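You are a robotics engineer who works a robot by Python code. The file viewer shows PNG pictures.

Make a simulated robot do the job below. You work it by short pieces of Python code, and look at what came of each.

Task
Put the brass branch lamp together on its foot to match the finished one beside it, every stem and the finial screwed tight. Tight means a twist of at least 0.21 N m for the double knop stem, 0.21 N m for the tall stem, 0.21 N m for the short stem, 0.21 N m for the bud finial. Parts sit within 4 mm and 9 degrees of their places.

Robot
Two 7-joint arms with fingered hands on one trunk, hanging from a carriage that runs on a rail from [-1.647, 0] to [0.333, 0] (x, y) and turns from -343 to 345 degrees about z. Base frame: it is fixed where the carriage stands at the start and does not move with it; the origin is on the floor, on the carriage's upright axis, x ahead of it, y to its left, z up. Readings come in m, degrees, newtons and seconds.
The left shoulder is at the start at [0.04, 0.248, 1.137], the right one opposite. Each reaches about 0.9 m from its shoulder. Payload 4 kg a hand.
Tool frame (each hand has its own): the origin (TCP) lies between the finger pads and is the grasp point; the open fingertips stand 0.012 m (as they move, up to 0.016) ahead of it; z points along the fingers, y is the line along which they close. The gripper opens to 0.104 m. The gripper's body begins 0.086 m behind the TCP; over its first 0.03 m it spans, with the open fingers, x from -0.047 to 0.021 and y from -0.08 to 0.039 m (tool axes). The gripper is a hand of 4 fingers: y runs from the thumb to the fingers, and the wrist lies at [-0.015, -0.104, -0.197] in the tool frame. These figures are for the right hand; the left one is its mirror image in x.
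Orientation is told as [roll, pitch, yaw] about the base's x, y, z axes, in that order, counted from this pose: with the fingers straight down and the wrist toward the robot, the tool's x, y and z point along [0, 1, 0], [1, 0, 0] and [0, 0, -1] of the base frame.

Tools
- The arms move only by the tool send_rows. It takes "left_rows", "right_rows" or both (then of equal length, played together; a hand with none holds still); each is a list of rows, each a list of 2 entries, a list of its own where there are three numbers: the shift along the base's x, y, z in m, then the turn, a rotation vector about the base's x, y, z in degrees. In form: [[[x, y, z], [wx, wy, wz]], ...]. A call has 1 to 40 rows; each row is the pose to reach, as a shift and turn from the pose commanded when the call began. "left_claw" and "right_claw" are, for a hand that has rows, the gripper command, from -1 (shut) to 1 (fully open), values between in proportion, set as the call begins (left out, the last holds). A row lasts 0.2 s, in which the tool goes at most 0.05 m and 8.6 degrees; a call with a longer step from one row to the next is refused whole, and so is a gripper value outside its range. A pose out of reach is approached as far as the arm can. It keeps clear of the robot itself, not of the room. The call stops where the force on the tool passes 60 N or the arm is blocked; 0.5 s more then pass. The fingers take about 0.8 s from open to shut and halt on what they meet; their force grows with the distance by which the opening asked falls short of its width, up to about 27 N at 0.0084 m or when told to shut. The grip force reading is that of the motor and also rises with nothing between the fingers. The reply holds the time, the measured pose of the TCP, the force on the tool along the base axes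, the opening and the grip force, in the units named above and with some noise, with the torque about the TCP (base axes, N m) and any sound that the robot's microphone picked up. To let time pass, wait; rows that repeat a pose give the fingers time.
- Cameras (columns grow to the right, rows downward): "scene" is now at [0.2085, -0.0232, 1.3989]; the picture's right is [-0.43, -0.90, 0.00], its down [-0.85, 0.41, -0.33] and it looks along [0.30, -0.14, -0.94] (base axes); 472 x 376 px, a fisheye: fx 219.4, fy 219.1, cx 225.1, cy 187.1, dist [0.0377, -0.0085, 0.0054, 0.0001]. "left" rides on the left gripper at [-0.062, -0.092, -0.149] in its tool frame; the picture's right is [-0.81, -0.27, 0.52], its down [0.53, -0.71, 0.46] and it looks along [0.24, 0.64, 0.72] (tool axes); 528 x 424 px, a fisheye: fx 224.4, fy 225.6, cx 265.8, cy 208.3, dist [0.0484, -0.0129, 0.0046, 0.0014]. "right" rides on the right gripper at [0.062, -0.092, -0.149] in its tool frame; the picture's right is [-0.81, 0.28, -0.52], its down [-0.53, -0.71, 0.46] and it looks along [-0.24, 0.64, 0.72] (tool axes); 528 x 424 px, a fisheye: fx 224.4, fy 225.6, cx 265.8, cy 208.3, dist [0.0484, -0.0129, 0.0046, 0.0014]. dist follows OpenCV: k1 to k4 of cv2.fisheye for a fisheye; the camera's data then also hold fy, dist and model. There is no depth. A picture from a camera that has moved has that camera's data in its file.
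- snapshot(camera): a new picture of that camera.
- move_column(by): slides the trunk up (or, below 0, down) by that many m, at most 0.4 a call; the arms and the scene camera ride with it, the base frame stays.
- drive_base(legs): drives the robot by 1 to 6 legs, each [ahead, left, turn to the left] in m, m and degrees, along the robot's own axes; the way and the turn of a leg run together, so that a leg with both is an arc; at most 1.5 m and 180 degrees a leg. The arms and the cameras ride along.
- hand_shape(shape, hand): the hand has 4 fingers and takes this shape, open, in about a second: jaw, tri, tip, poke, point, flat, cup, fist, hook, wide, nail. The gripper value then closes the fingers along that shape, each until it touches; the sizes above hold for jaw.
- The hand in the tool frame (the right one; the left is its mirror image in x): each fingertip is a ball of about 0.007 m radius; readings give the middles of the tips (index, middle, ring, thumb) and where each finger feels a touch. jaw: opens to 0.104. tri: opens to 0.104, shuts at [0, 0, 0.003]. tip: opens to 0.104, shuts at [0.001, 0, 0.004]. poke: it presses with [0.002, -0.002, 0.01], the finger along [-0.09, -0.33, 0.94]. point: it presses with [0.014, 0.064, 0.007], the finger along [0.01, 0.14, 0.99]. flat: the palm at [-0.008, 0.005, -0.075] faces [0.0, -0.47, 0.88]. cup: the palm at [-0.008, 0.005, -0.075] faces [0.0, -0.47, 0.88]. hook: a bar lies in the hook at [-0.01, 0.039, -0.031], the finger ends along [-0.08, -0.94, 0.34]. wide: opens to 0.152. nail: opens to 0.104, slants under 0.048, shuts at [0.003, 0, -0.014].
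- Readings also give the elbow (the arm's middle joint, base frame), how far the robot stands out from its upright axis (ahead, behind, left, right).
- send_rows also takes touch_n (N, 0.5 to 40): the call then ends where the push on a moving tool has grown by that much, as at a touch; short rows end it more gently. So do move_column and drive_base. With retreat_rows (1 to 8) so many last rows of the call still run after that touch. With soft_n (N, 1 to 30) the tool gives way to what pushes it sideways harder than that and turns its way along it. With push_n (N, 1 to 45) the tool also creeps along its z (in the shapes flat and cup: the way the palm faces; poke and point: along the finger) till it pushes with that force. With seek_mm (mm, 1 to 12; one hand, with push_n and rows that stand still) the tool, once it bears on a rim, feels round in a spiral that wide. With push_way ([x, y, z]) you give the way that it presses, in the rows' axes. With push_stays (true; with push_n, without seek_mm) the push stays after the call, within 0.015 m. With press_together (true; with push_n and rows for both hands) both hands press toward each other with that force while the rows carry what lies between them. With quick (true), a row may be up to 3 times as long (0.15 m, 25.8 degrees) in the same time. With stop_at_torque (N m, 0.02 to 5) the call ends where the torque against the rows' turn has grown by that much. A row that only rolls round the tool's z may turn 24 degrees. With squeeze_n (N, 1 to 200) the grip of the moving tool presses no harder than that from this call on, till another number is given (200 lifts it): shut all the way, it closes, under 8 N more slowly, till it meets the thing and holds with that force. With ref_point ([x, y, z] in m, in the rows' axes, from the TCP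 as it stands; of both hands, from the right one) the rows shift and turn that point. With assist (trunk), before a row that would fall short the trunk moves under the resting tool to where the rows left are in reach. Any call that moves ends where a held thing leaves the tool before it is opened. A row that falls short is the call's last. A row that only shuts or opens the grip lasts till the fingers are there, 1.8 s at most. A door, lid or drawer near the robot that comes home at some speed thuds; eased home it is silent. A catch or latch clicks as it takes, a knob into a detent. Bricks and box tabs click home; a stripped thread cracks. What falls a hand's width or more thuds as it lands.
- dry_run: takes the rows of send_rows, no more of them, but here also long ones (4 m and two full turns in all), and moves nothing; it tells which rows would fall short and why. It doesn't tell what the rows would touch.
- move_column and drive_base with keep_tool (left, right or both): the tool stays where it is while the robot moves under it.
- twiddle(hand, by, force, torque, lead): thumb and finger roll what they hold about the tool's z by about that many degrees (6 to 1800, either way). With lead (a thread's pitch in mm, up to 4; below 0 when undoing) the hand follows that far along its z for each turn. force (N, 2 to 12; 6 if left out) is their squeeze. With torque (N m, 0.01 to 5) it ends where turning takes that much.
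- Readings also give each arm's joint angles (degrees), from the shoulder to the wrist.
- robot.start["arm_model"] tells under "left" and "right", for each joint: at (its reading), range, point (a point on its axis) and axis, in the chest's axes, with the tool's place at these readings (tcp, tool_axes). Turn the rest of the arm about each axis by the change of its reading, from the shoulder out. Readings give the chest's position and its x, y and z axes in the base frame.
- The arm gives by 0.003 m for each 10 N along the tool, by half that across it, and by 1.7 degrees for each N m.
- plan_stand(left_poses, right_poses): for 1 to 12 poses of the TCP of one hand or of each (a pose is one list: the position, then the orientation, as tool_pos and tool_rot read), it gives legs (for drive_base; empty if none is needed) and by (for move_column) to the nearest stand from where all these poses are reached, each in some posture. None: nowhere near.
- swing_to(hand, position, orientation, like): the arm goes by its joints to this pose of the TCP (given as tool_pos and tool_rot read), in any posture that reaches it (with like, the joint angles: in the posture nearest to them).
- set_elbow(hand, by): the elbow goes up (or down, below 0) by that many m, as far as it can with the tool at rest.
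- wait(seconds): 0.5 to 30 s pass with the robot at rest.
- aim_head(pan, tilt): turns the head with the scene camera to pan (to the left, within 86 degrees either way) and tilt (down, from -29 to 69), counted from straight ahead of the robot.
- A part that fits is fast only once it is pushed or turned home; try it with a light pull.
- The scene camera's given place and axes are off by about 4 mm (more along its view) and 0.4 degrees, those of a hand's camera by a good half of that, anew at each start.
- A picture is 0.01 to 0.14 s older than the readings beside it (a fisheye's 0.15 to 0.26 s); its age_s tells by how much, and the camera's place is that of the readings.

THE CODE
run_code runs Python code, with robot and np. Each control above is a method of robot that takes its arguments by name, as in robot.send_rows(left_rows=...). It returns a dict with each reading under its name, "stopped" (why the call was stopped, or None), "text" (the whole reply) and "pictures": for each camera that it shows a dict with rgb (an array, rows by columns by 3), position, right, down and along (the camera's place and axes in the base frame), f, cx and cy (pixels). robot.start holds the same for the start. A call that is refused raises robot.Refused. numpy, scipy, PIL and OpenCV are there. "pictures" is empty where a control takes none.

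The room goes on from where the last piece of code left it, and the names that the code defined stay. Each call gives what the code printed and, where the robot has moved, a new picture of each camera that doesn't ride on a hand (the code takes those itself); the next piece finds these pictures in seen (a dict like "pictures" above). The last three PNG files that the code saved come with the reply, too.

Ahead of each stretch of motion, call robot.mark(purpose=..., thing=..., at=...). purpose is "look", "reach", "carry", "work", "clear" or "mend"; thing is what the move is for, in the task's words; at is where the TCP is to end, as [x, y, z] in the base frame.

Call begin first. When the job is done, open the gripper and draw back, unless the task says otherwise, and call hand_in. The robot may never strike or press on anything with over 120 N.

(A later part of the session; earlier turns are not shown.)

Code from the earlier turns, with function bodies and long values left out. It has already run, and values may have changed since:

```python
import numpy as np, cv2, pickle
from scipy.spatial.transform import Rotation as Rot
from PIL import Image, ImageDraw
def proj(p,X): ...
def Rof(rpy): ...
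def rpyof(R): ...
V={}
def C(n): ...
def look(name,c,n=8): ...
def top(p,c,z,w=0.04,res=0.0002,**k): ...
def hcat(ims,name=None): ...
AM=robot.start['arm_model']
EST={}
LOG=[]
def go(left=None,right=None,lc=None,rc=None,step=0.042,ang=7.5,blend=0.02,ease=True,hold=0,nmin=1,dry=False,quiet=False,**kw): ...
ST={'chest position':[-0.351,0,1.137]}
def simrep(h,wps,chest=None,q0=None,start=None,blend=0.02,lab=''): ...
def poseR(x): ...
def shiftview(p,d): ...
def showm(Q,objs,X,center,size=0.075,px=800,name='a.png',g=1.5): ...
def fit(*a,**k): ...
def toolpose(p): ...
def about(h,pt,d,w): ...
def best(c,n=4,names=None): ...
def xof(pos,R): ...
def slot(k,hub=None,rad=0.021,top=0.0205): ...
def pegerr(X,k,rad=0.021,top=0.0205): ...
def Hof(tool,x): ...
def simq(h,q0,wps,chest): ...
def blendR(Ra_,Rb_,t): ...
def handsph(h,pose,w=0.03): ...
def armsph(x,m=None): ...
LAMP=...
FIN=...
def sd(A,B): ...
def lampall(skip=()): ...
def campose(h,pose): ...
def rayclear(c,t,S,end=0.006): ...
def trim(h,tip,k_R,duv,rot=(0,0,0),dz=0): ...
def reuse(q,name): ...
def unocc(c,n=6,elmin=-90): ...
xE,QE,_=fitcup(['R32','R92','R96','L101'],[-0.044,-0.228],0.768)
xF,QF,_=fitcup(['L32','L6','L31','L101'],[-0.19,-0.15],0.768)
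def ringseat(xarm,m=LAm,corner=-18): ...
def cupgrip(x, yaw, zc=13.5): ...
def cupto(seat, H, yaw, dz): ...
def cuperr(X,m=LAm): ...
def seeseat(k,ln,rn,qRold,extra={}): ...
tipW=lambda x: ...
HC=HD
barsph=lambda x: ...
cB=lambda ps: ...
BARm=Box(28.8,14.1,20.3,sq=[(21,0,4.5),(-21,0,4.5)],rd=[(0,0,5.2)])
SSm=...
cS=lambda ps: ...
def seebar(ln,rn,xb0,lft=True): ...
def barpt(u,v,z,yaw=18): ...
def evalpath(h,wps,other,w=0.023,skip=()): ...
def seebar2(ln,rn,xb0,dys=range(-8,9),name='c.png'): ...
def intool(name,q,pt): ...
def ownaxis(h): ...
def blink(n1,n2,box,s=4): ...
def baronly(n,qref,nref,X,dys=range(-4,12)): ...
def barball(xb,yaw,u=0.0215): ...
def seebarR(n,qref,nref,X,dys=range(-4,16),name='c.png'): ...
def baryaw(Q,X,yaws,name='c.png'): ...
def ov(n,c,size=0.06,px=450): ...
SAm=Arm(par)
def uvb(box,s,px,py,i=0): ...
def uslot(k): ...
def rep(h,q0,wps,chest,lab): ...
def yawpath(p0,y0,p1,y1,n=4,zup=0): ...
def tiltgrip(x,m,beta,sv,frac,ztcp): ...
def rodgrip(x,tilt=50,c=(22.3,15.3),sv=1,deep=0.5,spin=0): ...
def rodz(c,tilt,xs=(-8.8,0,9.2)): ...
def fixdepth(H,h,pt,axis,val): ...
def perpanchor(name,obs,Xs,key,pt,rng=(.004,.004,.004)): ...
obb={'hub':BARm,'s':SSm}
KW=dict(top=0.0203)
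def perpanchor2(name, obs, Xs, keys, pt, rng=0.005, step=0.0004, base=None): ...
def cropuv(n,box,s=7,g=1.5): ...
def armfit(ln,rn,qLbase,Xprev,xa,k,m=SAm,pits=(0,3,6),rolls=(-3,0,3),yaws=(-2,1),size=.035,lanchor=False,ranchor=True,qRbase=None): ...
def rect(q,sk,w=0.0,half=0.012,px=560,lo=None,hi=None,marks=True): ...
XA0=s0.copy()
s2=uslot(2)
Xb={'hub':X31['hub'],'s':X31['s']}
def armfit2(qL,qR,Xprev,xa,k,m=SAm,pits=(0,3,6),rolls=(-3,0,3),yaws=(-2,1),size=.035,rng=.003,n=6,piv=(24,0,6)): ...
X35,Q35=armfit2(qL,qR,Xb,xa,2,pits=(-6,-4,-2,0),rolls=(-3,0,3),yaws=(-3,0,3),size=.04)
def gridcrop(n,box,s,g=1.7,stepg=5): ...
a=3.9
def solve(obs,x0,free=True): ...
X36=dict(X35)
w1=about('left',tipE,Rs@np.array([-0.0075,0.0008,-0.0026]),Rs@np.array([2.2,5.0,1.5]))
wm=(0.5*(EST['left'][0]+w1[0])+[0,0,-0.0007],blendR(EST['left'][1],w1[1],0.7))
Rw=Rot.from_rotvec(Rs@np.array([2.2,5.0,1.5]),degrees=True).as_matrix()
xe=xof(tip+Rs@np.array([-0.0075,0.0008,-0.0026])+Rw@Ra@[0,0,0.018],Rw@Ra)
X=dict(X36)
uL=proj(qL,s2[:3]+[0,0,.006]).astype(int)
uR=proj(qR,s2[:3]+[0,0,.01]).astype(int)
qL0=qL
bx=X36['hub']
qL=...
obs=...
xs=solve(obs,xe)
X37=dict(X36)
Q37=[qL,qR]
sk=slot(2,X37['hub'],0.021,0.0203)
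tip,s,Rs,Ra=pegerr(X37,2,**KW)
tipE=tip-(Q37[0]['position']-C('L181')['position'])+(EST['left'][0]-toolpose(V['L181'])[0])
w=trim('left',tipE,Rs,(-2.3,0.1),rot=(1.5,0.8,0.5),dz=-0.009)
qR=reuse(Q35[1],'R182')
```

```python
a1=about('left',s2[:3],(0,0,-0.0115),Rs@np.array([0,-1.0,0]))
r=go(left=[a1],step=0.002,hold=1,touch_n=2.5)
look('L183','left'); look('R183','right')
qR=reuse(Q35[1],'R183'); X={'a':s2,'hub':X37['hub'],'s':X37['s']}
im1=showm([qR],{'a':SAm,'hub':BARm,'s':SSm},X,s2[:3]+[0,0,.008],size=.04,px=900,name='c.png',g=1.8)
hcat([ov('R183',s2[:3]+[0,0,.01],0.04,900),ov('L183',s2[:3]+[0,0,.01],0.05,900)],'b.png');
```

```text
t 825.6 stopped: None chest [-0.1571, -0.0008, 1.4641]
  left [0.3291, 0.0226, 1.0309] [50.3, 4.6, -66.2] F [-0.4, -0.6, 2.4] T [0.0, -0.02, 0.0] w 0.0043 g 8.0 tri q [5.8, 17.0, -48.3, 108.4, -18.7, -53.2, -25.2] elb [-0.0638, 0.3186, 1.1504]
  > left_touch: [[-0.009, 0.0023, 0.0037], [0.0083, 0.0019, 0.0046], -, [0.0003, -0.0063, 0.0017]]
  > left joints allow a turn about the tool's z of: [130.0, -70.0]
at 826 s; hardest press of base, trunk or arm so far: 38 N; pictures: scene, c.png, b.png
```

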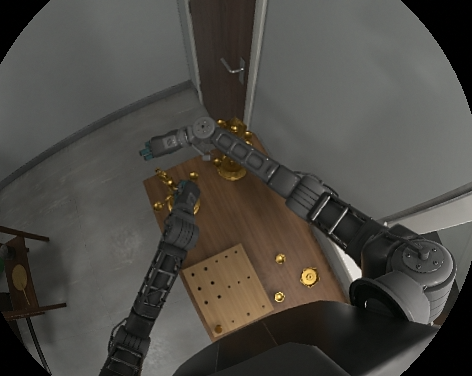

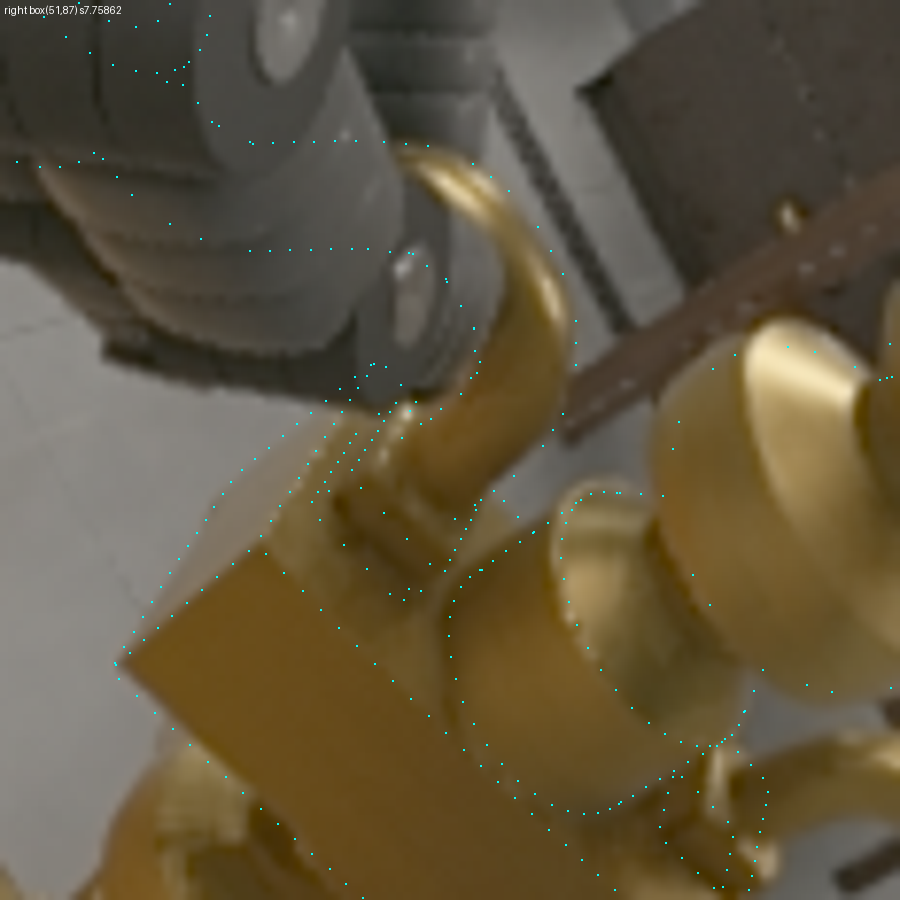

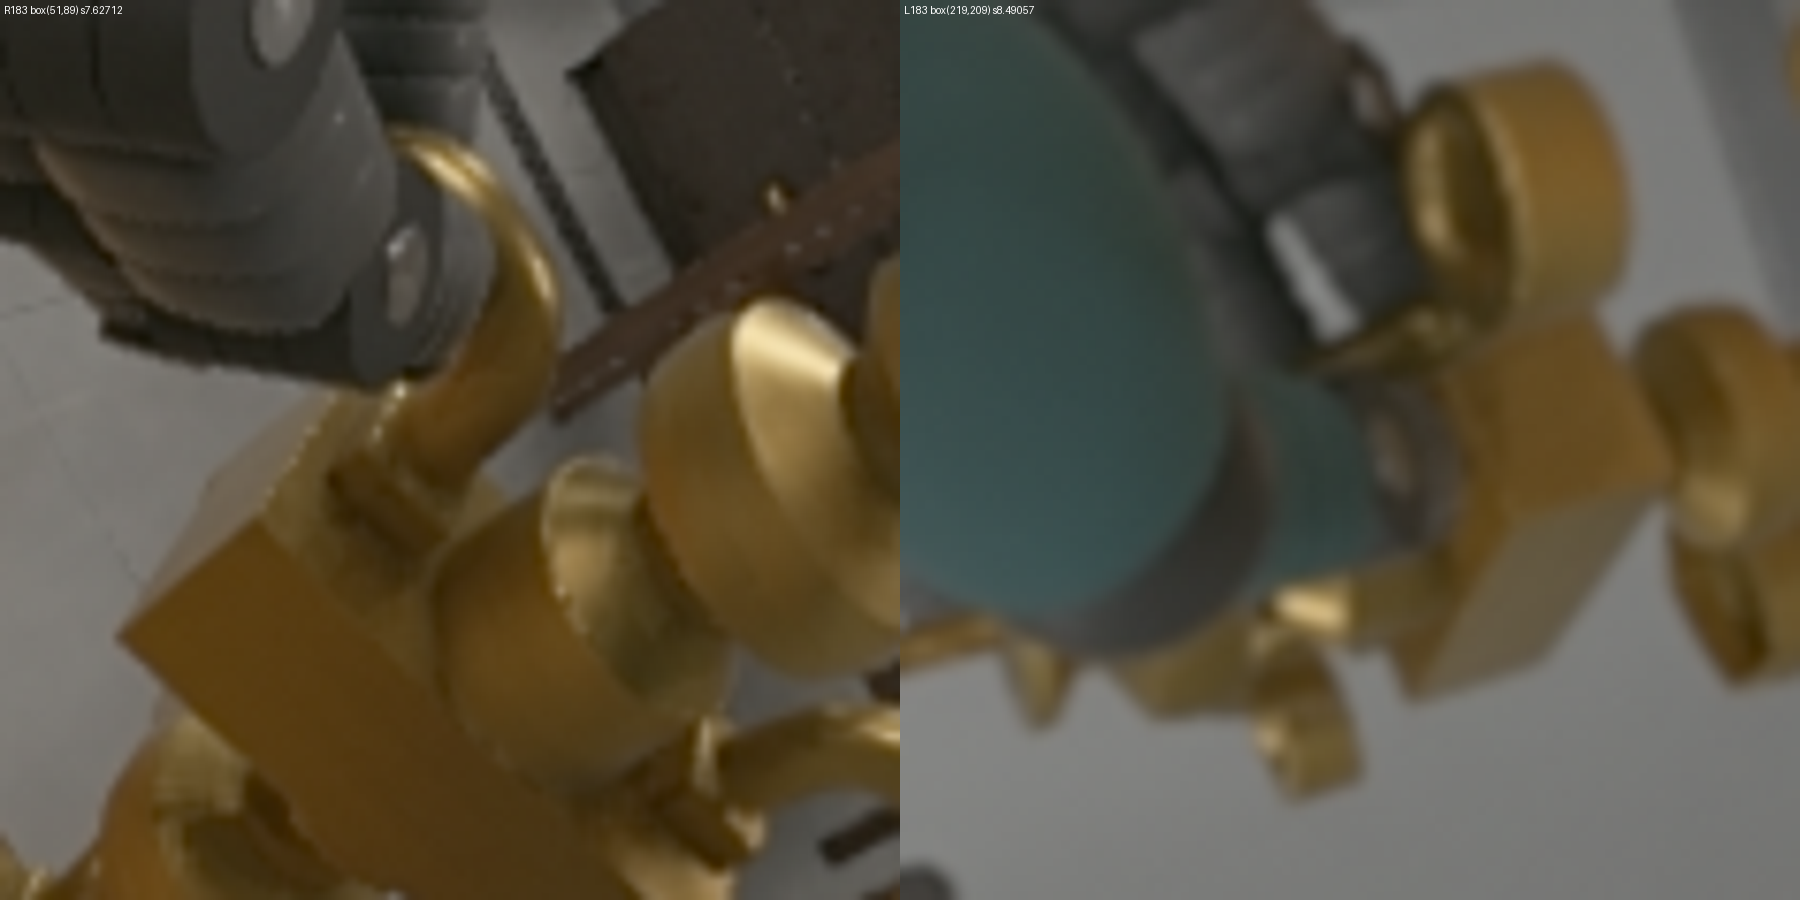

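```python
print(type(LOG),len(LOG), type(LOG[0]))
prev=None
for r in LOG:
    try:
        t=r['clock']
        if not 330<t<640: continue
        lp,rp=np.array(r['left_tool_pos']),np.array(r['right_tool_pos']); ch=np.round(r['chest position'],2)
        key=(tuple(ch),tuple(np.round(lp/0.04)),tuple(np.round(rp/0.04)))
        if key!=prev: print('%.0f'%t,ch,'L',np.round(lp,3),np.round(r['left_tool_rot']),'%.3f'%r['left_width'],'R',np.round(rp,3),np.round(r['right_tool_rot']),'%.3f'%r['right_width'])
        prev=key
    except Exception as e: print(e); break
```

```text
5 0.813] [ -3.   2. -44.] 0.011 R [-0.003 -0.032  0.836] [  0.  -0. -84.] 0.011
338 [-0.21  0.    1.42] L [0.301 0.19  0.899] [  0.  -0. -75.] 0.010 R [ 0.172 -0.062  0.855] [  0.   0. -62.] 0.000
340 [-0.21  0.    1.42] L [0.264 0.11  0.84 ] [  0.  -0. -75.] 0.010 R [ 0.172 -0.062  0.855] [  0.   0. -62.] 0.033
342 [-0.21  0.    1.41] L [0.264 0.11  0.84 ] [ -0.   0. -75.] 0.010 R [ 0.172 -0.062  0.855] [  0.   0. -62.] 0.033
347 [-0.21  0.    1.42] L [0.342 0.13  0.952] [-0. -0. 58.] 0.012 R [ 0.272 -0.071  0.852] [ -0.  -0. -15.] 0.033
350 [-0.21  0.    1.42] L [0.344 0.125 0.934] [-1. -1. 58.] 0.012 R [ 0.272 -0.071  0.852] [ -0.  -0. -15.] 0.033
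357 [-0.21 -0.    1.46] L [0.343 0.124 0.968] [ 1. -4. 59.] 0.034 R [ 0.271 -0.072  0.902] [ -0.  -0. -15.] 0.033
360 [-0.21  0.    1.47] L [0.254 0.007 0.795] [  0.  -4. -38.] 0.026 R [ 0.251 -0.139  0.901] [  0.   0. -48.] 0.038
362 [-0.21  0.    1.47] L [0.252 0.008 0.775] [  0.  -4. -37.] 0.026 R [ 0.251 -0.139  0.901] [  0.   0. -48.] 0.038
364 [-0.21  0.    1.46] L [0.253 0.008 0.773] [ -0.  -4. -37.] 0.004 R [ 0.251 -0.139  0.901] [  0.   0. -48.] 0.038
366 [-0.21  0.    1.47] L [0.249 0.011 0.809] [ -0.  -4. -37.] 0.002 R [ 0.251 -0.139  0.901] [  0.   0. -48.] 0.038
369 [-0.21  0.    1.47] L [0.163 0.15  0.89 ] [-60.  -2. -52.] 0.003 R [0.176 0.07  0.93 ] [ 15. -33.  11.] 0.039
371 [-0.21  0.    1.47] L [0.164 0.15  0.891] [-60.  -2. -52.] 0.003 R [0.196 0.084 0.894] [ 22. -34.  10.] 0.039
375 [-0.21  0.    1.47] L [0.194 0.172 0.914] [-60.  -2. -52.] 0.030 R [0.196 0.084 0.893] [ 22. -34.  10.] 0.011
379 [-0.21  0.    1.47] L [0.238 0.126 0.871] [-0. -0.  5.] 0.030 R [ 0.401 -0.05   0.943] [ 4.  5. -6.] 0.012
381 [-0.21  0.    1.47] L [0.238 0.126 0.871] [-0. -0.  5.] 0.030 R [ 0.395 -0.05   0.939] [ 8.  3. -5.] 0.012
389 [-0.21  0.    1.46] L [0.239 0.126 0.871] [-0. -0.  5.] 0.030 R [ 0.272 -0.181  0.795] [  0.   4. -38.] 0.031
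390 [-0.21  0.    1.46] L [0.239 0.126 0.872] [-0. -0.  5.] 0.030 R [ 0.271 -0.179  0.775] [ -0.   2. -38.] 0.027
396 [-0.21  0.    1.46] L [0.213 0.103 0.907] [26. 47. 76.] 0.038 R [0.226 0.018 0.878] [ 48.   4. -48.] 0.003
398 [-0.21  0.    1.46] L [0.188 0.08  0.888] [29. 49. 81.] 0.038 R [0.226 0.018 0.877] [ 48.   4. -48.] 0.003
404 [-0.21  0.    1.46] L [0.186 0.082 0.886] [29. 49. 81.] 0.011 R [0.246 0.03  0.881] [ 48.   4. -48.] 0.030
408 [-0.21 -0.    1.46] L [0.186 0.082 0.885] [29. 49. 81.] 0.012 R [0.217 0.018 0.855] [ 38.  16. -53.] 0.030
408 [-0.21 -0.    1.46] L [0.186 0.082 0.885] [29. 49. 81.] 0.012 R [0.219 0.02  0.86 ] [ 38.  16. -53.] 0.030
410 [-0.21 -0.    1.46] L [0.186 0.082 0.886] [29. 49. 81.] 0.012 R [0.219 0.02  0.86 ] [ 38.  16. -53.] 0.003
412 [-0.21 -0.    1.46] L [0.186 0.082 0.886] [29. 49. 81.] 0.038 R [0.219 0.021 0.86 ] [ 38.  16. -53.] 0.004
414 [-0.21 -0.    1.46] L [0.186 0.082 0.886] [29. 49. 81.] 0.038 R [0.216 0.017 0.891] [ 48. -11. -58.] 0.004
418 [-0.21 -0.    1.46] L [0.186 0.08  0.883] [29. 49. 81.] 0.011 R [0.191 0.006 0.917] [ 48. -11. -58.] 0.032
424 [-0.21  0.    1.46] L [0.458 0.067 0.943] [  3.   1. -36.] 0.011 R [ 0.345 -0.054  0.916] [ -5. -31. -41.] 0.032
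425 [-0.21  0.    1.46] L [0.453 0.065 0.938] [ -1.  -1. -35.] 0.011 R [ 0.345 -0.054  0.916] [ -5. -31. -41.] 0.032
433 [-0.21 -0.    1.46] L [0.441 0.151 1.001] [  0.  -0. -60.] 0.033 R [ 0.345 -0.054  0.916] [ -5. -31. -41.] 0.032
435 [-0.44 -0.    1.46] L [0.21 0.15 1.  ] [  0.   0. -60.] 0.033 R [ 0.116 -0.055  0.916] [ -5. -31. -41.] 0.032
439 [-0.44 -0.    1.46] L [-0.085  0.055  0.953] [  23.  -27. -142.] 0.036 R [ 0.046 -0.148  0.799] [ 0. -4. 37.] 0.032
439 [-0.44 -0.    1.46] L [-0.085  0.055  0.953] [  23.  -27. -142.] 0.036 R [ 0.049 -0.144  0.78 ] [ 0. -4. 37.] 0.032
444 [-0.44 -0.    1.46] L [-0.085  0.055  0.953] [  23.  -27. -142.] 0.036 R [ 0.054 -0.149  0.802] [-0. -2. 37.] 0.000
446 [-0.44 -0.    1.46] L [-0.085  0.055  0.953] [  23.  -27. -142.] 0.036 R [ 0.046 -0.134  0.797] [ 3. -1. 12.] 0.021
448 [-0.44 -0.    1.46] L [-0.085  0.055  0.953] [  23.  -27. -141.] 0.036 R [ 0.047 -0.137  0.772] [ 2. -1. 12.] 0.021
452 [-0.44 -0.    1.46] L [-0.085  0.055  0.953] [  23.  -27. -142.] 0.036 R [ 0.048 -0.14   0.803] [ 2. -1. 12.] 0.005
458 [-0.44 -0.    1.46] L [-0.12   0.022  0.923] [  34.  -17. -146.] 0.036 R [-0.051 -0.019  0.904] [-65.   1. 172.] 0.006
459 [-0.44 -0.    1.46] L [-0.116 -0.003  0.895] [  38.  -20. -145.] 0.036 R [-0.051 -0.019  0.904] [-65.   1. 172.] 0.006
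464 [-0.44 -0.    1.46] L [-0.116 -0.003  0.895] [  38.  -20. -145.] 0.014 R [-0.053 -0.046  0.918] [-65.   1. 172.] 0.023
470 [-0.44 -0.    1.46] L [0.025 0.013 0.967] [   1.    1. -112.] 0.014 R [ 0.076 -0.09   0.852] [ 24.  -8. -12.] 0.023
472 [-0.21  0.    1.46] L [0.255 0.012 0.968] [   1.    1. -112.] 0.014 R [ 0.307 -0.089  0.854] [ 24.  -8. -12.] 0.023
474 [-0.21 -0.    1.46] L [0.288 0.011 0.948] [   1.    1. -112.] 0.014 R [ 0.337 -0.084  0.829] [ 24.  -8. -12.] 0.023
477 [-0.21 -0.    1.46] L [0.281 0.012 0.938] [   6.    0. -110.] 0.014 R [ 0.331 -0.082  0.832] [ 35.  -6. -10.] 0.023
498 [-0.21 -0.    1.46] L [0.137 0.067 0.82 ] [ -0.  -0. -34.] 0.045 R [ 0.331 -0.082  0.832] [ 35.  -6. -10.] 0.023
505 [-0.21 -0.    1.46] L [0.463 0.068 0.947] [-1.  4. -2.] 0.028 R [ 0.331 -0.082  0.832] [ 35.  -6. -10.] 0.023
505 [-0.21 -0.    1.46] L [0.458 0.067 0.942] [-0.  4. -2.] 0.028 R [ 0.331 -0.082  0.832] [ 35.  -6. -10.] 0.023
508 [-0.21 -0.    1.46] L [0.458 0.067 0.931] [-0.  4. -2.] 0.028 R [ 0.331 -0.082  0.832] [ 35.  -6. -10.] 0.023
514 [-0.21 -0.    1.46] L [0.138 0.004 0.819] [  0.   0. -37.] 0.046 R [ 0.331 -0.082  0.832] [ 35.  -6. -10.] 0.023
519 [-0.21 -0.    1.46] L [0.344 0.131 0.947] [ -1.  -4. -56.] 0.032 R [ 0.331 -0.082  0.832] [ 35.  -6. -10.] 0.023
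521 [-0.21 -0.    1.46] L [0.34  0.129 0.943] [ -1.  -4. -56.] 0.032 R [ 0.331 -0.082  0.832] [ 35.  -6. -10.] 0.023
523 [-0.21 -0.    1.46] L [0.34  0.128 0.93 ] [ -1.  -4. -56.] 0.031 R [ 0.331 -0.082  0.832] [ 35.  -6. -10.] 0.023
526 [-0.21 -0.    1.46] L [0.339 0.128 0.961] [ -1.  -4. -56.] 0.041 R [ 0.331 -0.082  0.832] [ 35.  -6. -10.] 0.023
529 [-0.21 -0.    1.46] L [-0.007  0.068  0.836] [  0.  -0. -53.] 0.046 R [ 0.331 -0.082  0.832] [ 35.  -6. -10.] 0.023
530 [-0.21 -0.    1.46] L [-0.006  0.07   0.801] [  0.  -0. -53.] 0.046 R [ 0.331 -0.082  0.832] [ 35.  -6. -10.] 0.023
536 [-0.21 -0.    1.46] L [ 0.402 -0.05   0.948] [  4.   2. -18.] 0.031 R [ 0.331 -0.082  0.832] [ 35.  -6. -10.] 0.023
538 [-0.21 -0.    1.46] L [ 0.398 -0.047  0.933] [  6.   4. -18.] 0.031 R [ 0.331 -0.082  0.832] [ 35.  -6. -10.] 0.023
548 [-0.21 -0.    1.46] L [-0.07   0.132  0.835] [  0.   0. -54.] 0.046 R [ 0.332 -0.082  0.832] [ 35.  -6. -10.] 0.023
549 [-0.21 -0.    1.46] L [-0.071  0.131  0.8  ] [  0.   0. -54.] 0.046 R [ 0.331 -0.082  0.832] [ 35.  -6. -10.] 0.023
554 [-0.21 -0.    1.46] L [0.283 0.011 0.946] [  4.  -2. -37.] 0.032 R [ 0.331 -0.082  0.832] [ 35.  -6. -10.] 0.023
557 [-0.21 -0.    1.46] L [0.283 0.013 0.933] [  4.  -2. -37.] 0.032 R [ 0.331 -0.082  0.832] [ 35.  -6. -10.] 0.023
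572 [-0.21 -0.    1.46] L [-0.121 -0.158  0.814] [  0.   0. -49.] 0.074 R [ 0.337 -0.07   0.929] [ 16. -16. -13.] 0.023
574 [-0.21 -0.    1.46] L [-0.119 -0.16   0.775] [  0.   0. -49.] 0.074 R [ 0.337 -0.07   0.929] [ 16. -16. -13.] 0.023
580 [-0.21 -0.    1.46] L [0.374 0.039 1.048] [ 0.  0. 18.] 0.051 R [ 0.337 -0.07   0.929] [ 16. -16. -13.] 0.023
585 [-0.21 -0.    1.46] L [0.372 0.04  1.009] [ 0. -0. 18.] 0.050 R [ 0.337 -0.07   0.928] [ 16. -16. -13.] 0.023
602 [-0.21 -0.    1.46] L [-0.191  0.064  0.877] [  0.  -0. -45.] 0.069 R [ 0.337 -0.07   0.929] [ 16. -16. -13.] 0.023
604 [-0.21 -0.    1.46] L [-0.192  0.064  0.819] [  0.  -0. -45.] 0.045 R [ 0.337 -0.07   0.929] [ 16. -16. -13.] 0.023
610 [-0.21 -0.    1.46] L [0.374 0.041 1.064] [-0. -0. 56.] 0.022 R [ 0.337 -0.07   0.929] [ 16. -16. -13.] 0.023
613 [-0.21 -0.    1.46] L [0.371 0.039 1.053] [-0. -0. 56.] 0.022 R [ 0.337 -0.07   0.929] [ 16. -16. -13.] 0.023
at 826 s; hardest press of base, trunk or arm so far: 38 N; pictures: none, as the robot has not moved
```

```python
chest=np.array(ST['chest position']); q0=ST['left_joint angles']
back=(EST['left'][0]-EST['left'][1][:,2]*0.035+[0,0,0.01],EST['left'][1])
for nm,p_ in (('E',xE[:3]+[0,0,.01]),('F',xF[:3]+[0,0,.01]),('bowl',np.array([-0.185,-0.315,0.775])),('fin',np.array([-0.192,0.134,0.815]))):
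    for yaw in (-30,-50,-70,-90):
        t=(p_,Rof([0,0,yaw])); wp=[back,(np.array([0.17,-0.01,1.0]),blendR(back[1],t[1],0.5)),(p_+[0,0,.05],t[1]),t]
        rep('left',q0,wp,chest,'%s %d'%(nm,yaw))
print(AM['left']['range'])
for x_ in (xE,xF): print([round(rpyof(cupgrip(x_,y)[1])[2]) for y in (-20,-90,-140)])
```

```text
E -30 left m3 j6min 37 err 0.000 [-19. -20. -57.  50. -73. -38.  71.] [-0.2   0.11  1.18] ymin 0.11 [0.165 0.105 0.396]
E -50 left m6 j6min 25 err 0.000 [-20. -16. -53.  57. -52. -26.  32.] [-0.21  0.13  1.17] ymin 0.13 [0.19  0.105 0.373]
E -70 left m11 j6min 27 err 0.000 [-13. -11. -60.  59. -16. -27.  -5.] [-0.17  0.16  1.16] ymin 0.16 [0.203 0.105 0.343]
E -90 left m13 j6min 31 err 0.000 [ -3.  -9. -68.  58.  14. -32. -34.] [-0.12  0.17  1.15] ymin 0.17 [0.205 0.105 0.308]
F -30 left m18 j6min 41 err 0.000 [-34.  -5. -63.  62. -86. -42.  84.] [-0.29  0.19  1.19] ymin 0.19 [0.245 0.106 0.552]
F -50 left m20 j6min 24 err 0.000 [-38.  -3. -55.  69. -76. -25.  53.] [-0.3   0.21  1.2 ] ymin 0.21 [0.269 0.106 0.531]
F -70 left m22 j6min 21 err 0.000 [-33.   2. -59.  74. -36. -22.   6.] [-0.28  0.23  1.18] ymin 0.23 [0.283 0.106 0.502]
F -90 left m22 j6min 28 err 0.000 [-21.   6. -71.  76.  -5. -28. -22.] [-0.22  0.25  1.16] ymin 0.25 [0.284 0.106 0.467]
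bowl -30 left m-613 j6min 9 err 1.629 [-139.  381. -282.  758.  108.   -9.  -54.] [-0.2   0.56  1.47] ymin -0.07 [0.642 0.557 0.69 ]
bowl -50 left m-36 j6min 35 err 0.127 [  -4.  -59.  -84.  -35. -101.  -37.  129.] [-0.18  0.04  1.22] ymin -0.02 [0.166 0.124 0.439]
bowl -70 left m-14 j6min 21 err 0.000 [-12. -37. -75.  10. -79. -21.  70.] [-0.16  0.03  1.23] ymin 0.03 [0.118 0.102 0.471]
bowl -90 left m-8 j6min 15 err 0.000 [-12. -31. -69.  24. -25. -16.  -4.] [-0.16  0.05  1.21] ymin 0.05 [0.119 0.102 0.435]
fin -30 left m-7 j6min 10 err 0.000 [ -63.   25.  -29.  100. -101.  -16.   95.] [-0.37  0.37  1.3 ] ymin 0.29 [0.53  0.115 0.666]
fin -50 left m-1 j6min 2 err 0.000 [-62.  28. -27. 103. -41.  -2.  23.] [-0.36  0.39  1.3 ] ymin 0.31 [0.554 0.115 0.657]
fin -70 left m12 j6min 8 err 0.000 [-47.  44. -45. 105. -14.  -9.  -2.] [-0.29  0.46  1.28] ymin 0.32 [0.568 0.117 0.637]
fin -90 left m15 j6min 14 err 0.000 [-29.  52. -64. 106.  13. -14. -30.] [-0.21  0.48  1.26] ymin 0.32 [0.569 0.118 0.609]
[[-66.0, 170.0], [-23.0, 147.0], [-147.0, 147.0], [2.0, 144.0], [-164.0, 164.0], [-115.0, 115.0], [-172.0, 172.0]]
[7, -65, -137]
[-46, -118, -118]
at 826 s; hardest press of base, trunk or arm so far: 38 N; pictures: none, as the robot has not moved
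```

```python
F0=np.array([0.4385,-0.2402])
for cc in ([0.5036,-0.2165,1.04],[0.3734,-0.2639,1.04],[0.4385,-0.2402,1.08]):
    print([ (round(t[0],3),t[1],t[6]) for t in unocc(np.array(cc),10,elmin=25)])
```

```text
[(0.286, 'R0', 30), (0.302, 'L136', 29), (0.304, 'L135', 31), (0.314, 'L161', 29), (0.326, 'L147', 28), (0.332, 'L149', 28), (0.332, 'L150', 28), (0.332, 'L151', 28), (0.339, 'L145', 27), (0.356, 'L146', 26)]
[(0.323, 'L146', 28), (0.323, 'L162', 28), (0.34, 'L163', 27), (0.351, 'L148', 26), (0.456, 'S0', 51), (0.667, 'S1', 32), (0.689, 'S14', 44), (0.689, 'S9', 44), (0.762, 'S30', 50), (0.763, 'S26', 50)]
[(0.443, 'S0', 45), (0.692, 'S1', 27), (0.698, 'S14', 39), (0.698, 'S9', 39), (0.764, 'S50', 51), (0.765, 'S30', 45), (0.765, 'S49', 51), (0.766, 'S26', 45), (0.766, 'S45', 51), (0.802, 'S112', 53)]
at 826 s; hardest press of base, trunk or arm so far: 38 N; pictures: none, as the robot has not moved
```

```python
cc=np.array([0.4385,-0.2402,1.07])
bb=best(cc,30); print([(float(t[0]),t[1],t[2],t[6]) for t in bb])
names=['R0','L136','L161','L146','S0','L162']
ims=[ov(n,cc,0.10,600) for n in names]
im=Image.new('RGB',(1800,1200))
for i,a_ in enumerate(ims): im.paste(a_,(600*(i%3),600*(i//3)))
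im.save('b.png')
```

```text
[(0.271, 'R69', 58, 7), (0.272, 'R70', 58, 6), (0.276, 'R68', 56, 8), (0.287, 'R0', 60, 23), (0.288, 'L147', 63, 26), (0.294, 'L149', 63, 25), (0.294, 'L151', 64, 25), (0.295, 'L150', 64, 25), (0.302, 'L145', 60, 24), (0.316, 'R139', 45, -2), (0.316, 'R142', 45, -2), (0.316, 'R39', 56, -8), (0.317, 'R133', 45, -2), (0.317, 'R135', 45, -2), (0.317, 'R136', 45, -2), (0.317, 'R137', 45, -2), (0.317, 'R138', 45, -2), (0.317, 'R141', 45, -2), (0.317, 'R143', 45, -2), (0.317, 'R144', 45, -2), (0.317, 'R145', 45, -2), (0.317, 'R146', 45, -2), (0.317, 'R161', 44, -2), (0.317, 'R164', 44, -2), (0.317, 'R36', 56, -8), (0.317, 'R37', 56, -8), (0.317, 'R38', 56, -8), (0.317, 'R40', 56, -8), (0.317, 'R41', 56, -8), (0.317, 'R42', 56, -8)]
at 826 s; hardest press of base, trunk or arm so far: 38 N; pictures: b.png
```

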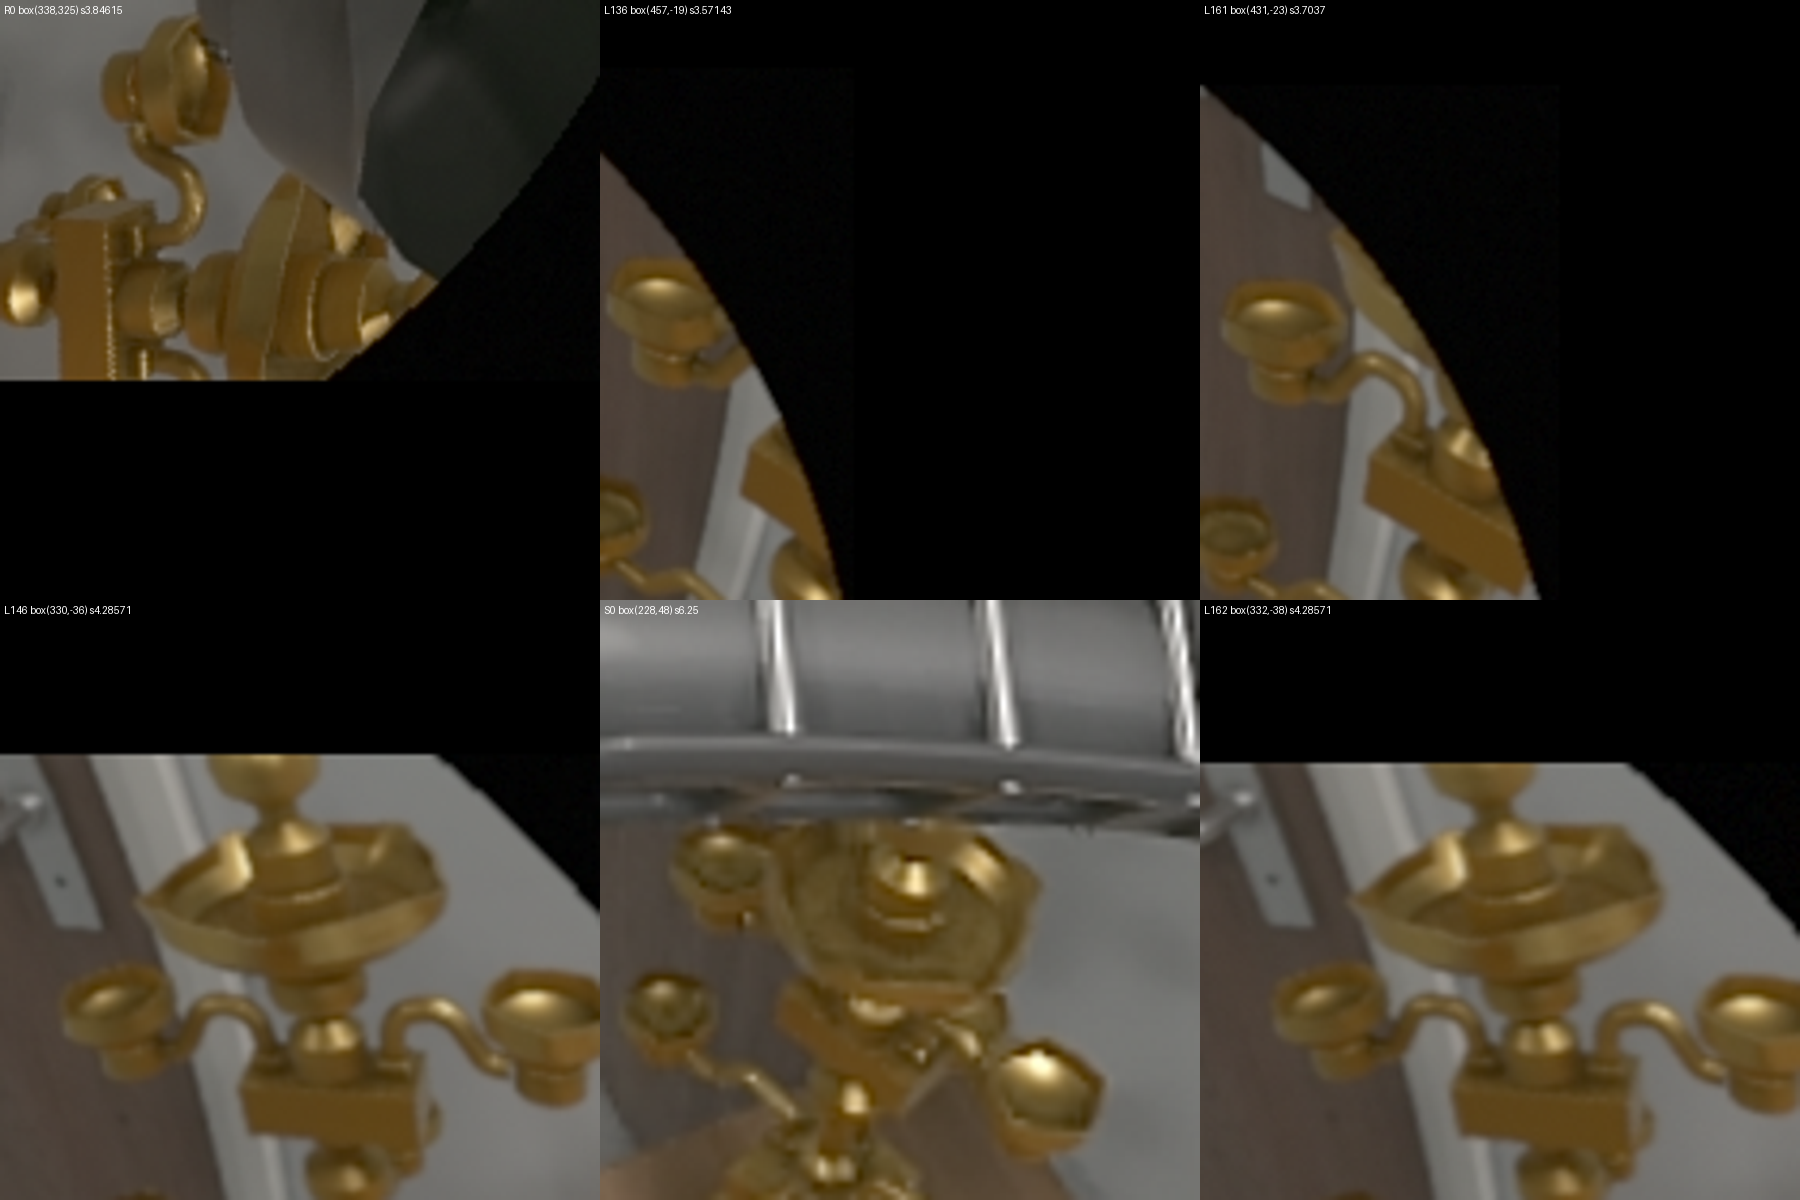

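```python
ims=[top(C('S0'),F0,1.080,0.06,0.0002,lab='S0 bowl'),top(C('L146'),F0,1.080,0.06,0.0002,lab='L146 bowl'),top(C('L162'),F0,1.080,0.06,0.0002,lab='L162 bowl')]
bw=np.array([-0.185,-0.315,0.775]); ub=unocc(bw,8,elmin=20); print([(t[0],t[1],t[6]) for t in ub])
ims+=[top(C(t[1]),bw,0.777,0.06,0.0002,lab=t[1]) for t in ub[:3]]
im=Image.new('RGB',(1800,1200))
for i,a_ in enumerate(ims): im.paste(a_,(600*(i%3),600*(i//3)))
im.save('b.png')
ims=[top(C('S0'),(0.3734,-0.2639),1.042,0.03,0.00014,lab='S0 near'),top(C('L146'),(0.3734,-0.2639),1.042,0.03,0.00014,lab='L146 near'),top(C('R0'),(0.5036,-0.2165),1.042,0.03,0.00014,lab='R0 far'),top(C('L161'),(0.5036,-0.2165),1.042,0.03,0.00014,lab='L161 far')]
hcat(ims,'c.png');
```

```text
[(0.237, 'L134', 38), (0.267, 'L133', 44), (0.362, 'L32', 38), (0.412, 'L6', 31), (0.416, 'L31', 46), (0.439, 'L165', 23), (0.457, 'L5', 39), (0.458, 'L140', 24)]
at 826 s; hardest press of base, trunk or arm so far: 38 N; pictures: b.png, c.png
```

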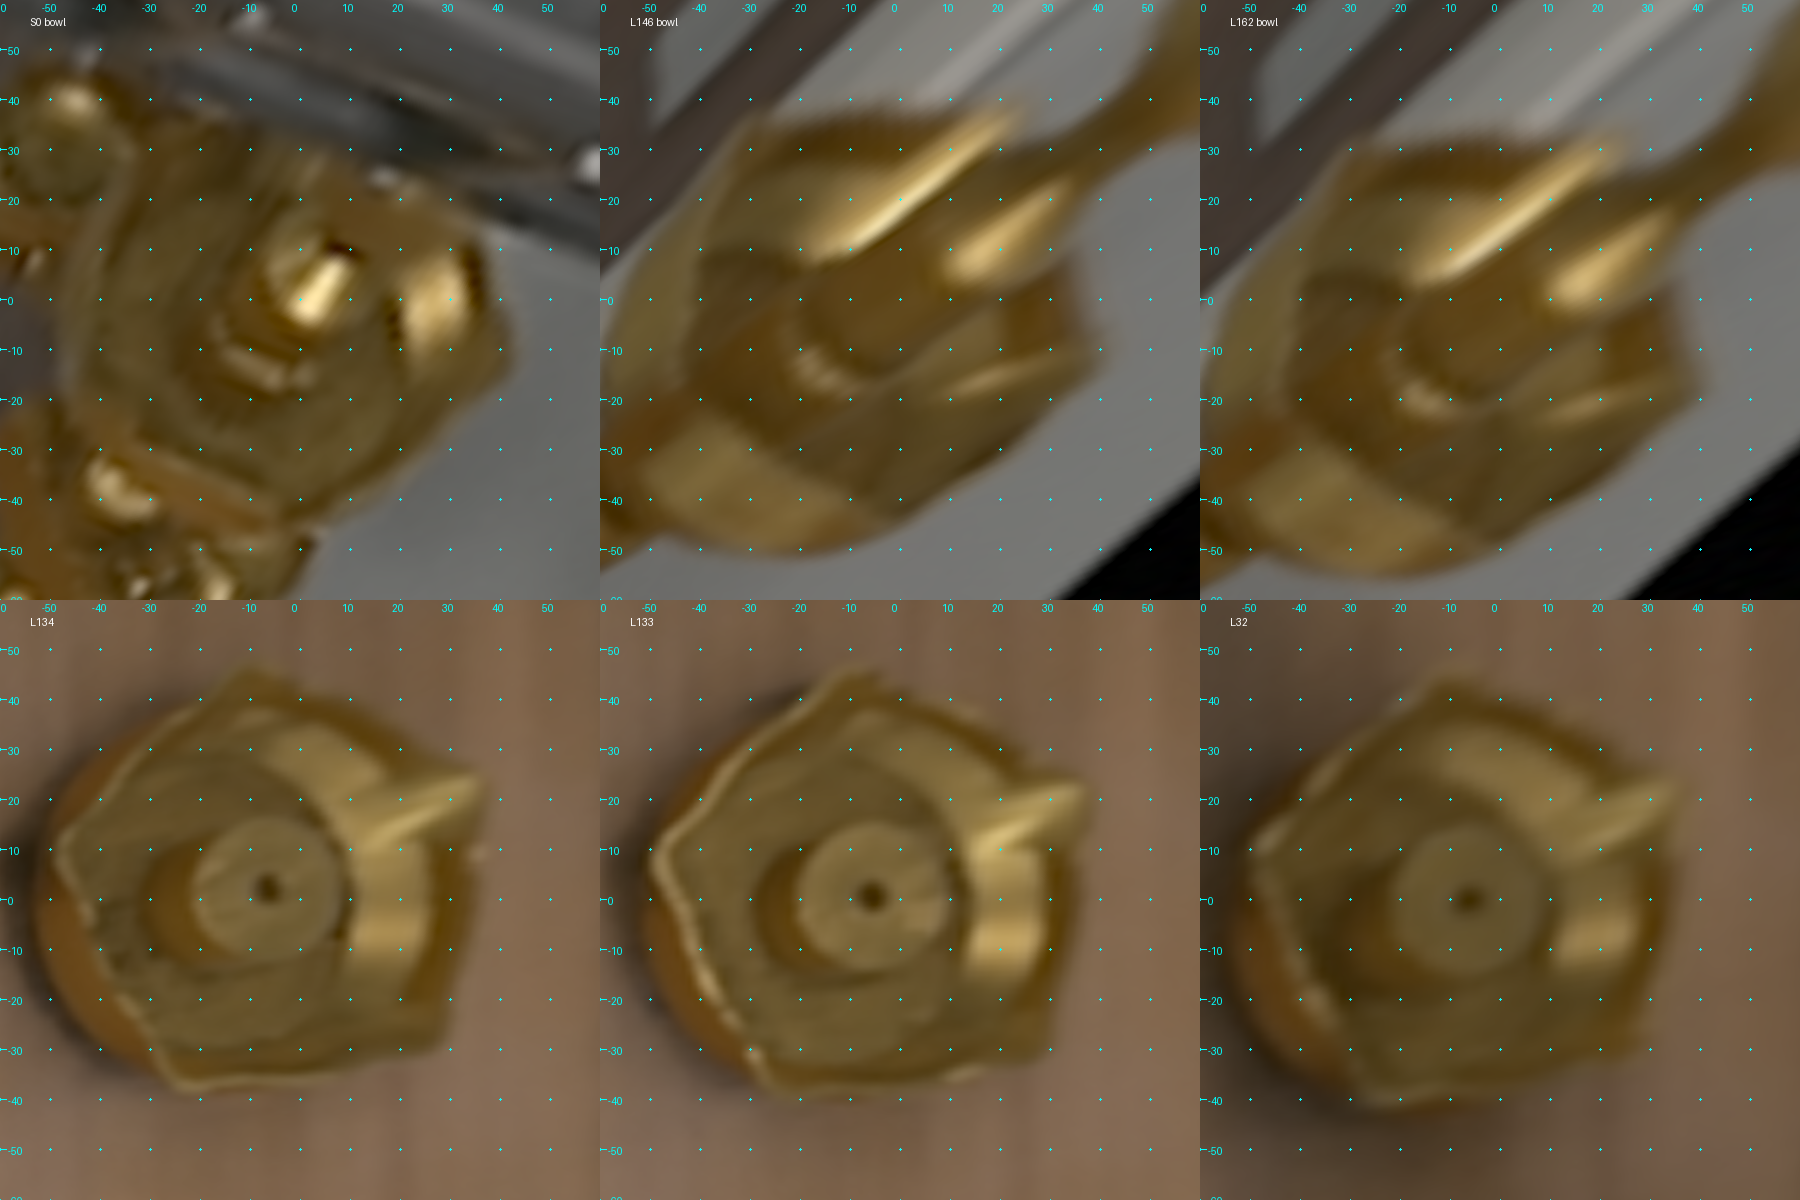

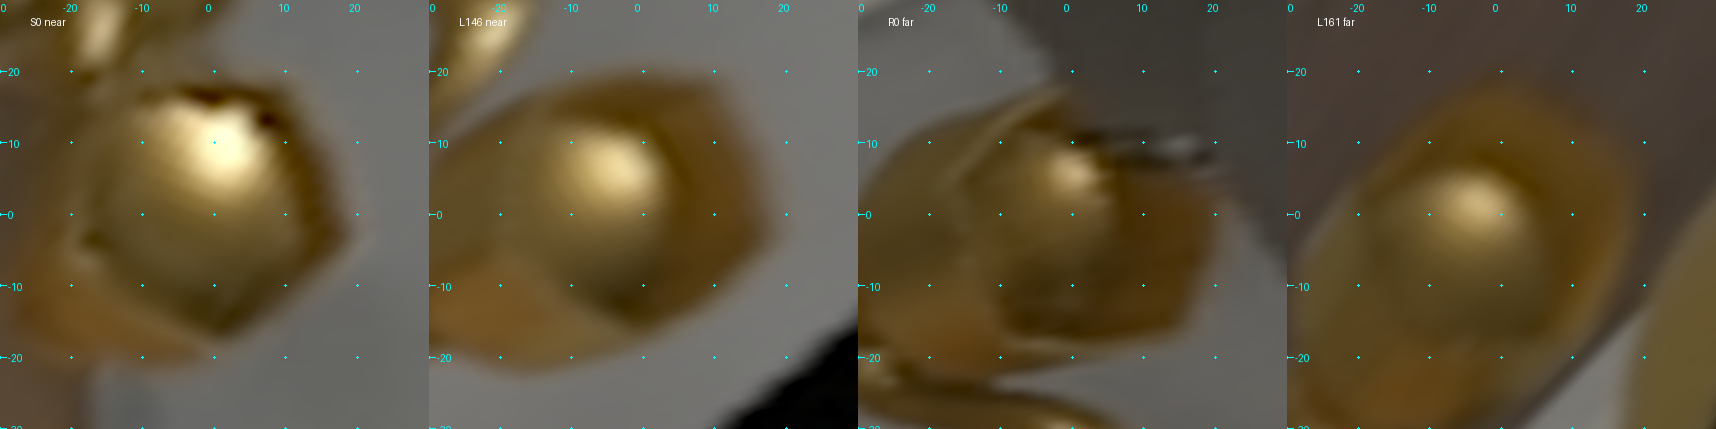

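```python
XA2=s2.copy(); LAMP['ua2']=armsph(XA2,SAm)
seat0=ringseat(XA0,SAm); seat2=ringseat(XA2,SAm); print(np.round(seat0,4),np.round(seat2,4)); print(HC)
gE=cupgrip(xE,-65); gF=cupgrip(xF,-46); HE=Hof(gE,xE)
for nm,seat in (('far',seat0),('near',seat2)):
    for yaw in (70,0,-70,-140,-35,35,-105):
        t=cupto(seat,HE,yaw,0.0); S=handsph('left',t,0.045)
        q,m_,a_,e=simq('left',q0,[back,(t[0]+[-0.05,0.03,0.08],blendR(back[1],t[1],0.7)),t],chest)
        print(nm,np.round(rpyof(t[1])[2]),'clr %.3f'%sd(S,lampall(('ua0','ua2'))),'cam',np.round(campose('left',t)[0],3),'m%d j6 %d'%(m_,a_),np.round(q))
```

```text
[0.4377 0.0633 1.0242 0.     0.     0.0362] [ 0.3076  0.0158  1.0242  0.      0.     -3.1054]
(array([-0.0002,  0.0008,  0.0173]), array([[ 0.9524,  0.3049,  0.0019],
       [ 0.3049, -0.9524, -0.0027],
       [ 0.0009,  0.0032, -1.    ]]))
far 74.0 clr 0.031 cam [ 0.472 -0.043  1.19 ] m-7 j6 53 [ 33. -31.  -1.  56. -62. -93.  89.]
far 2.0 clr 0.009 cam [ 0.348 -0.002  1.19 ] m10 j6 53 [ 16. -12. -15.  87. -19. -71.  18.]
far -70.0 clr 0.038 cam [0.348 0.129 1.19 ] m28 j6 53 [ 34.  10. -27.  72.  50. -74. -50.]
far -142.0 clr 0.003 cam [0.472 0.169 1.19 ] m-22 j6 53 [  65.   -5.  -51.   16.   73.  -98. -126.]
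far -70.0 clr 0.038 cam [0.348 0.129 1.19 ] m28 j6 53 [ 34.  10. -27.  72.  50. -74. -50.]
far 2.0 clr 0.009 cam [ 0.348 -0.002  1.19 ] m10 j6 53 [ 16. -12. -15.  87. -19. -71.  18.]
far -70.0 clr 0.038 cam [0.348 0.129 1.19 ] m28 j6 53 [ 34.  10. -27.  72.  50. -74. -50.]
near 38.0 clr 0.004 cam [ 0.273 -0.09   1.19 ] m-4 j6 53 [ -4. -28. -25.  97. -58. -82.  55.]
near -34.0 clr 0.024 cam [0.196 0.016 1.19 ] m15 j6 53 [  2.  -0. -25. 109.   6. -74.  -8.]
near -106.0 clr 0.033 cam [0.273 0.122 1.19 ] m21 j6 53 [ 29.  14. -39.  86.  63. -87. -67.]
near -106.0 clr 0.033 cam [0.273 0.122 1.19 ] m21 j6 53 [ 29.  14. -39.  86.  63. -87. -67.]
near -34.0 clr 0.024 cam [0.196 0.016 1.19 ] m15 j6 53 [  2.  -0. -25. 109.   6. -74.  -8.]
near 38.0 clr 0.004 cam [ 0.273 -0.09   1.19 ] m-4 j6 53 [ -4. -28. -25.  97. -58. -82.  55.]
near -106.0 clr 0.033 cam [0.273 0.122 1.19 ] m21 j6 53 [ 29.  14. -39.  86.  63. -87. -67.]
at 826 s; hardest press of base, trunk or arm so far: 38 N; pictures: none, as the robot has not moved
```

```python
tF0=cupto(seat0,HE,-70,0.0); tN0=cupto(seat2,HE,-34,0.0)
SL=np.vstack([handsph('left',(t[0]+[0,0,dz],t[1]),0.045) for t in (tF0,tN0) for dz in (0,0.02,0.05)])
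obst=np.vstack([lampall(),FIN,SL,handsph('left',EST['left'],0.03)])
g=np.random.default_rng(1); res=[]
for i in range(60000):
    ps=(g.uniform([0.42,-0.12,1.0],[0.56,0.06,1.12]),Rof(g.uniform([-50,-50,30],[20,0,120])))
    c_,a_=campose('right',ps); o=[]
    for tg_ in (seat0[:3],seat2[:3]):
        d=tg_-c_; D=np.linalg.norm(d); o+=[D,np.degrees(np.arccos(d@a_/D)),np.degrees(np.arcsin(-d[2]/D))]
    if o[1]>40 or o[4]>52 or not 12<o[2]<38 or o[0]>0.23: continue
    S=handsph('right',ps,0.036); cl=sd(S,obst)
    if cl<0.022: continue
    if min(rayclear(c_,seat0[:3],S[:-2]),rayclear(c_,seat2[:3],S[:-2]))<0.02: continue
    res.append((np.linalg.norm(ps[0]-EST['right'][0])+0.002*np.degrees(Rot.from_matrix(ps[1]@EST['right'][1].T).magnitude()),o,cl,ps,c_))
res.sort(key=lambda t:t[0]); print(len(res))
for t in res[:14]:
    print(np.round(t[1],2),'cl %.3f'%t[2],np.round(t[3][0],3),np.round(rpyof(t[3][1])),'cam',np.round(t[4],3),end=' '); simrep('right',[t[3]])
```

```text
39
[ 0.23 21.23 14.59  0.27 51.26 12.26] cl 0.025 [0.542 0.035 1.026] [-19. -31. 120.] cam [ 0.519 -0.141  1.081]  right clr wall/table/lamp [-0.08   0.26   0.012] end elbow [ 0.03  -0.523  1.562] q [ 14582.  13211.  -9582.  40681. -15114. -17411.  10590.] margin j4 -41445
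[ 0.23 20.5  27.87  0.28 48.94 22.49] cl 0.022 [0.538 0.042 1.036] [ -7. -22. 117.] cam [ 0.529 -0.117  1.131]  right clr wall/table/lamp [-0.08   0.303  0.029] end elbow [-0.184  0.06   1.387] q [  628.  7872. -2526.   173.  2260. -6868.   678.] margin j2 -7725
[ 0.23 19.9  34.19  0.27 49.28 28.08] cl 0.024 [0.53  0.034 1.037] [  3. -18. 106.] cam [ 0.513 -0.111  1.153]  right clr wall/table/lamp [-0.08   0.233  0.028] end elbow [-0.247  0.018  1.598] q [    9.  -339.  -183.  2658. -1399. -2643.  2297.] margin j6 -2528
[ 0.22 21.81 29.83  0.27 51.94 23.84] cl 0.023 [0.543 0.044 1.027] [-11. -15. 118.] cam [ 0.521 -0.107  1.133]  right clr wall/table/lamp [-0.08   0.159  0.026] end elbow [-0.042 -0.566  1.483] q [ -535.  1190.  4499. -1314.  7837.  1459. -1661.] margin j5 -7779
[ 0.23 22.56 15.63  0.27 51.58 13.08] cl 0.027 [0.534 0.038 1.033] [  1. -41. 106.] cam [ 0.522 -0.14   1.086]  right clr wall/table/lamp [-0.08   0.28  -0.008] end elbow [ 0.059 -0.031  1.298] q [ -496.   -74.   661.  1199. -2245.   896. -3216.] margin j7 -3044
[ 0.23 22.37 19.96  0.28 51.41 16.22] cl 0.032 [0.547 0.039 1.023] [-12. -26. 117.] cam [ 0.532 -0.128  1.102]  right clr wall/table/lamp [-0.08   0.261  0.011] end elbow [ 0.157 -0.272  1.289] q [-3296. -6991. -3807. -8750.  3109. -2099.  5773.] margin j4 -8752
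[ 0.23 22.86 28.11  0.27 51.86 22.81] cl 0.036 [0.531 0.043 1.036] [ 11. -29.  98.] cam [ 0.523 -0.116  1.131]  right clr wall/table/lamp [-0.08   0.161  0.027] end elbow [ 0.096 -0.351  1.689] q [-13625.  -5399.   4998.  -3669. -20154.   6297.  -5728.] margin j5 -19990
[ 0.23 20.65 18.9   0.26 51.18 16.63] cl 0.027 [0.514 0.029 1.033] [ 20. -40.  87.] cam [ 0.496 -0.144  1.098]  right clr wall/table/lamp [-0.08   0.15  -0.033] end elbow [ 0.024 -0.455  1.255] q [-8630.  4603.  1621. 19620.  4512.  3488. 13478.] margin j4 -19588
[ 0.23 24.82 14.97  0.29 50.08 11.79] cl 0.032 [0.54  0.056 1.047] [ -7. -44. 120.] cam [ 0.554 -0.125  1.083]  right clr wall/table/lamp [-0.08   0.169 -0.019] end elbow [-0.229 -0.537  1.569] q [-6392.  -813.  3340.   647. -2080.  1178.  -907.] margin j1 -6492
[ 0.23 22.49 37.48  0.28 51.2  29.98] cl 0.039 [0.531 0.039 1.039] [ 15. -18.  95.] cam [ 0.52  -0.099  1.164]  right clr wall/table/lamp [-0.08   0.14   0.029] end elbow [-0.112 -0.469  1.223] q [  -23. 10256.  -666.  3460.  6584.  7119.  2349.] margin j2 -10109
[ 0.22 18.1  26.27  0.26 49.48 22.5 ] cl 0.025 [0.511 0.029 1.023] [ 18. -28.  90.] cam [ 0.498 -0.127  1.123]  right clr wall/table/lamp [-0.08   0.02   0.013] end elbow [-0.085  0.07   1.403] q [  306.   250.   229. -1337.  2294.  1187. -4179.] margin j7 -4109
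[ 0.21 22.12 13.09  0.27 51.56 10.33] cl 0.032 [0.537 0.056 1.016] [ -6. -38. 116.] cam [ 0.537 -0.121  1.073]  right clr wall/table/lamp [-0.08  -0.057 -0.006] end elbow [ 0.105 -0.018  1.403] q [-7317.   898.  6589. 16937.  4997.  6566.  9783.] margin j4 -17496
[ 0.21 20.21 31.89  0.27 50.27 24.96] cl 0.032 [0.526 0.045 1.019] [  9. -19. 104.] cam [ 0.523 -0.097  1.137]  right clr wall/table/lamp [-0.08   0.294  0.033] end elbow [-0.175  0.071  1.483] q [-5182.   223. -8896. -1997.  6105. -3934.  5527.] margin j3 -10638
[ 0.23 17.07 29.17  0.26 47.53 25.12] cl 0.025 [0.519 0.012 1.014] [  4. -16. 102.] cam [ 0.497 -0.127  1.135]  right clr wall/table/lamp [-0.08   0.294  0.006] end elbow [-0.121  0.076  1.487] q [-571. -622. -157.  -75. -138. -858. -314.] margin j6 -754
at 826 s; hardest press of base, trunk or arm so far: 38 N; pictures: none, as the robot has not moved
```

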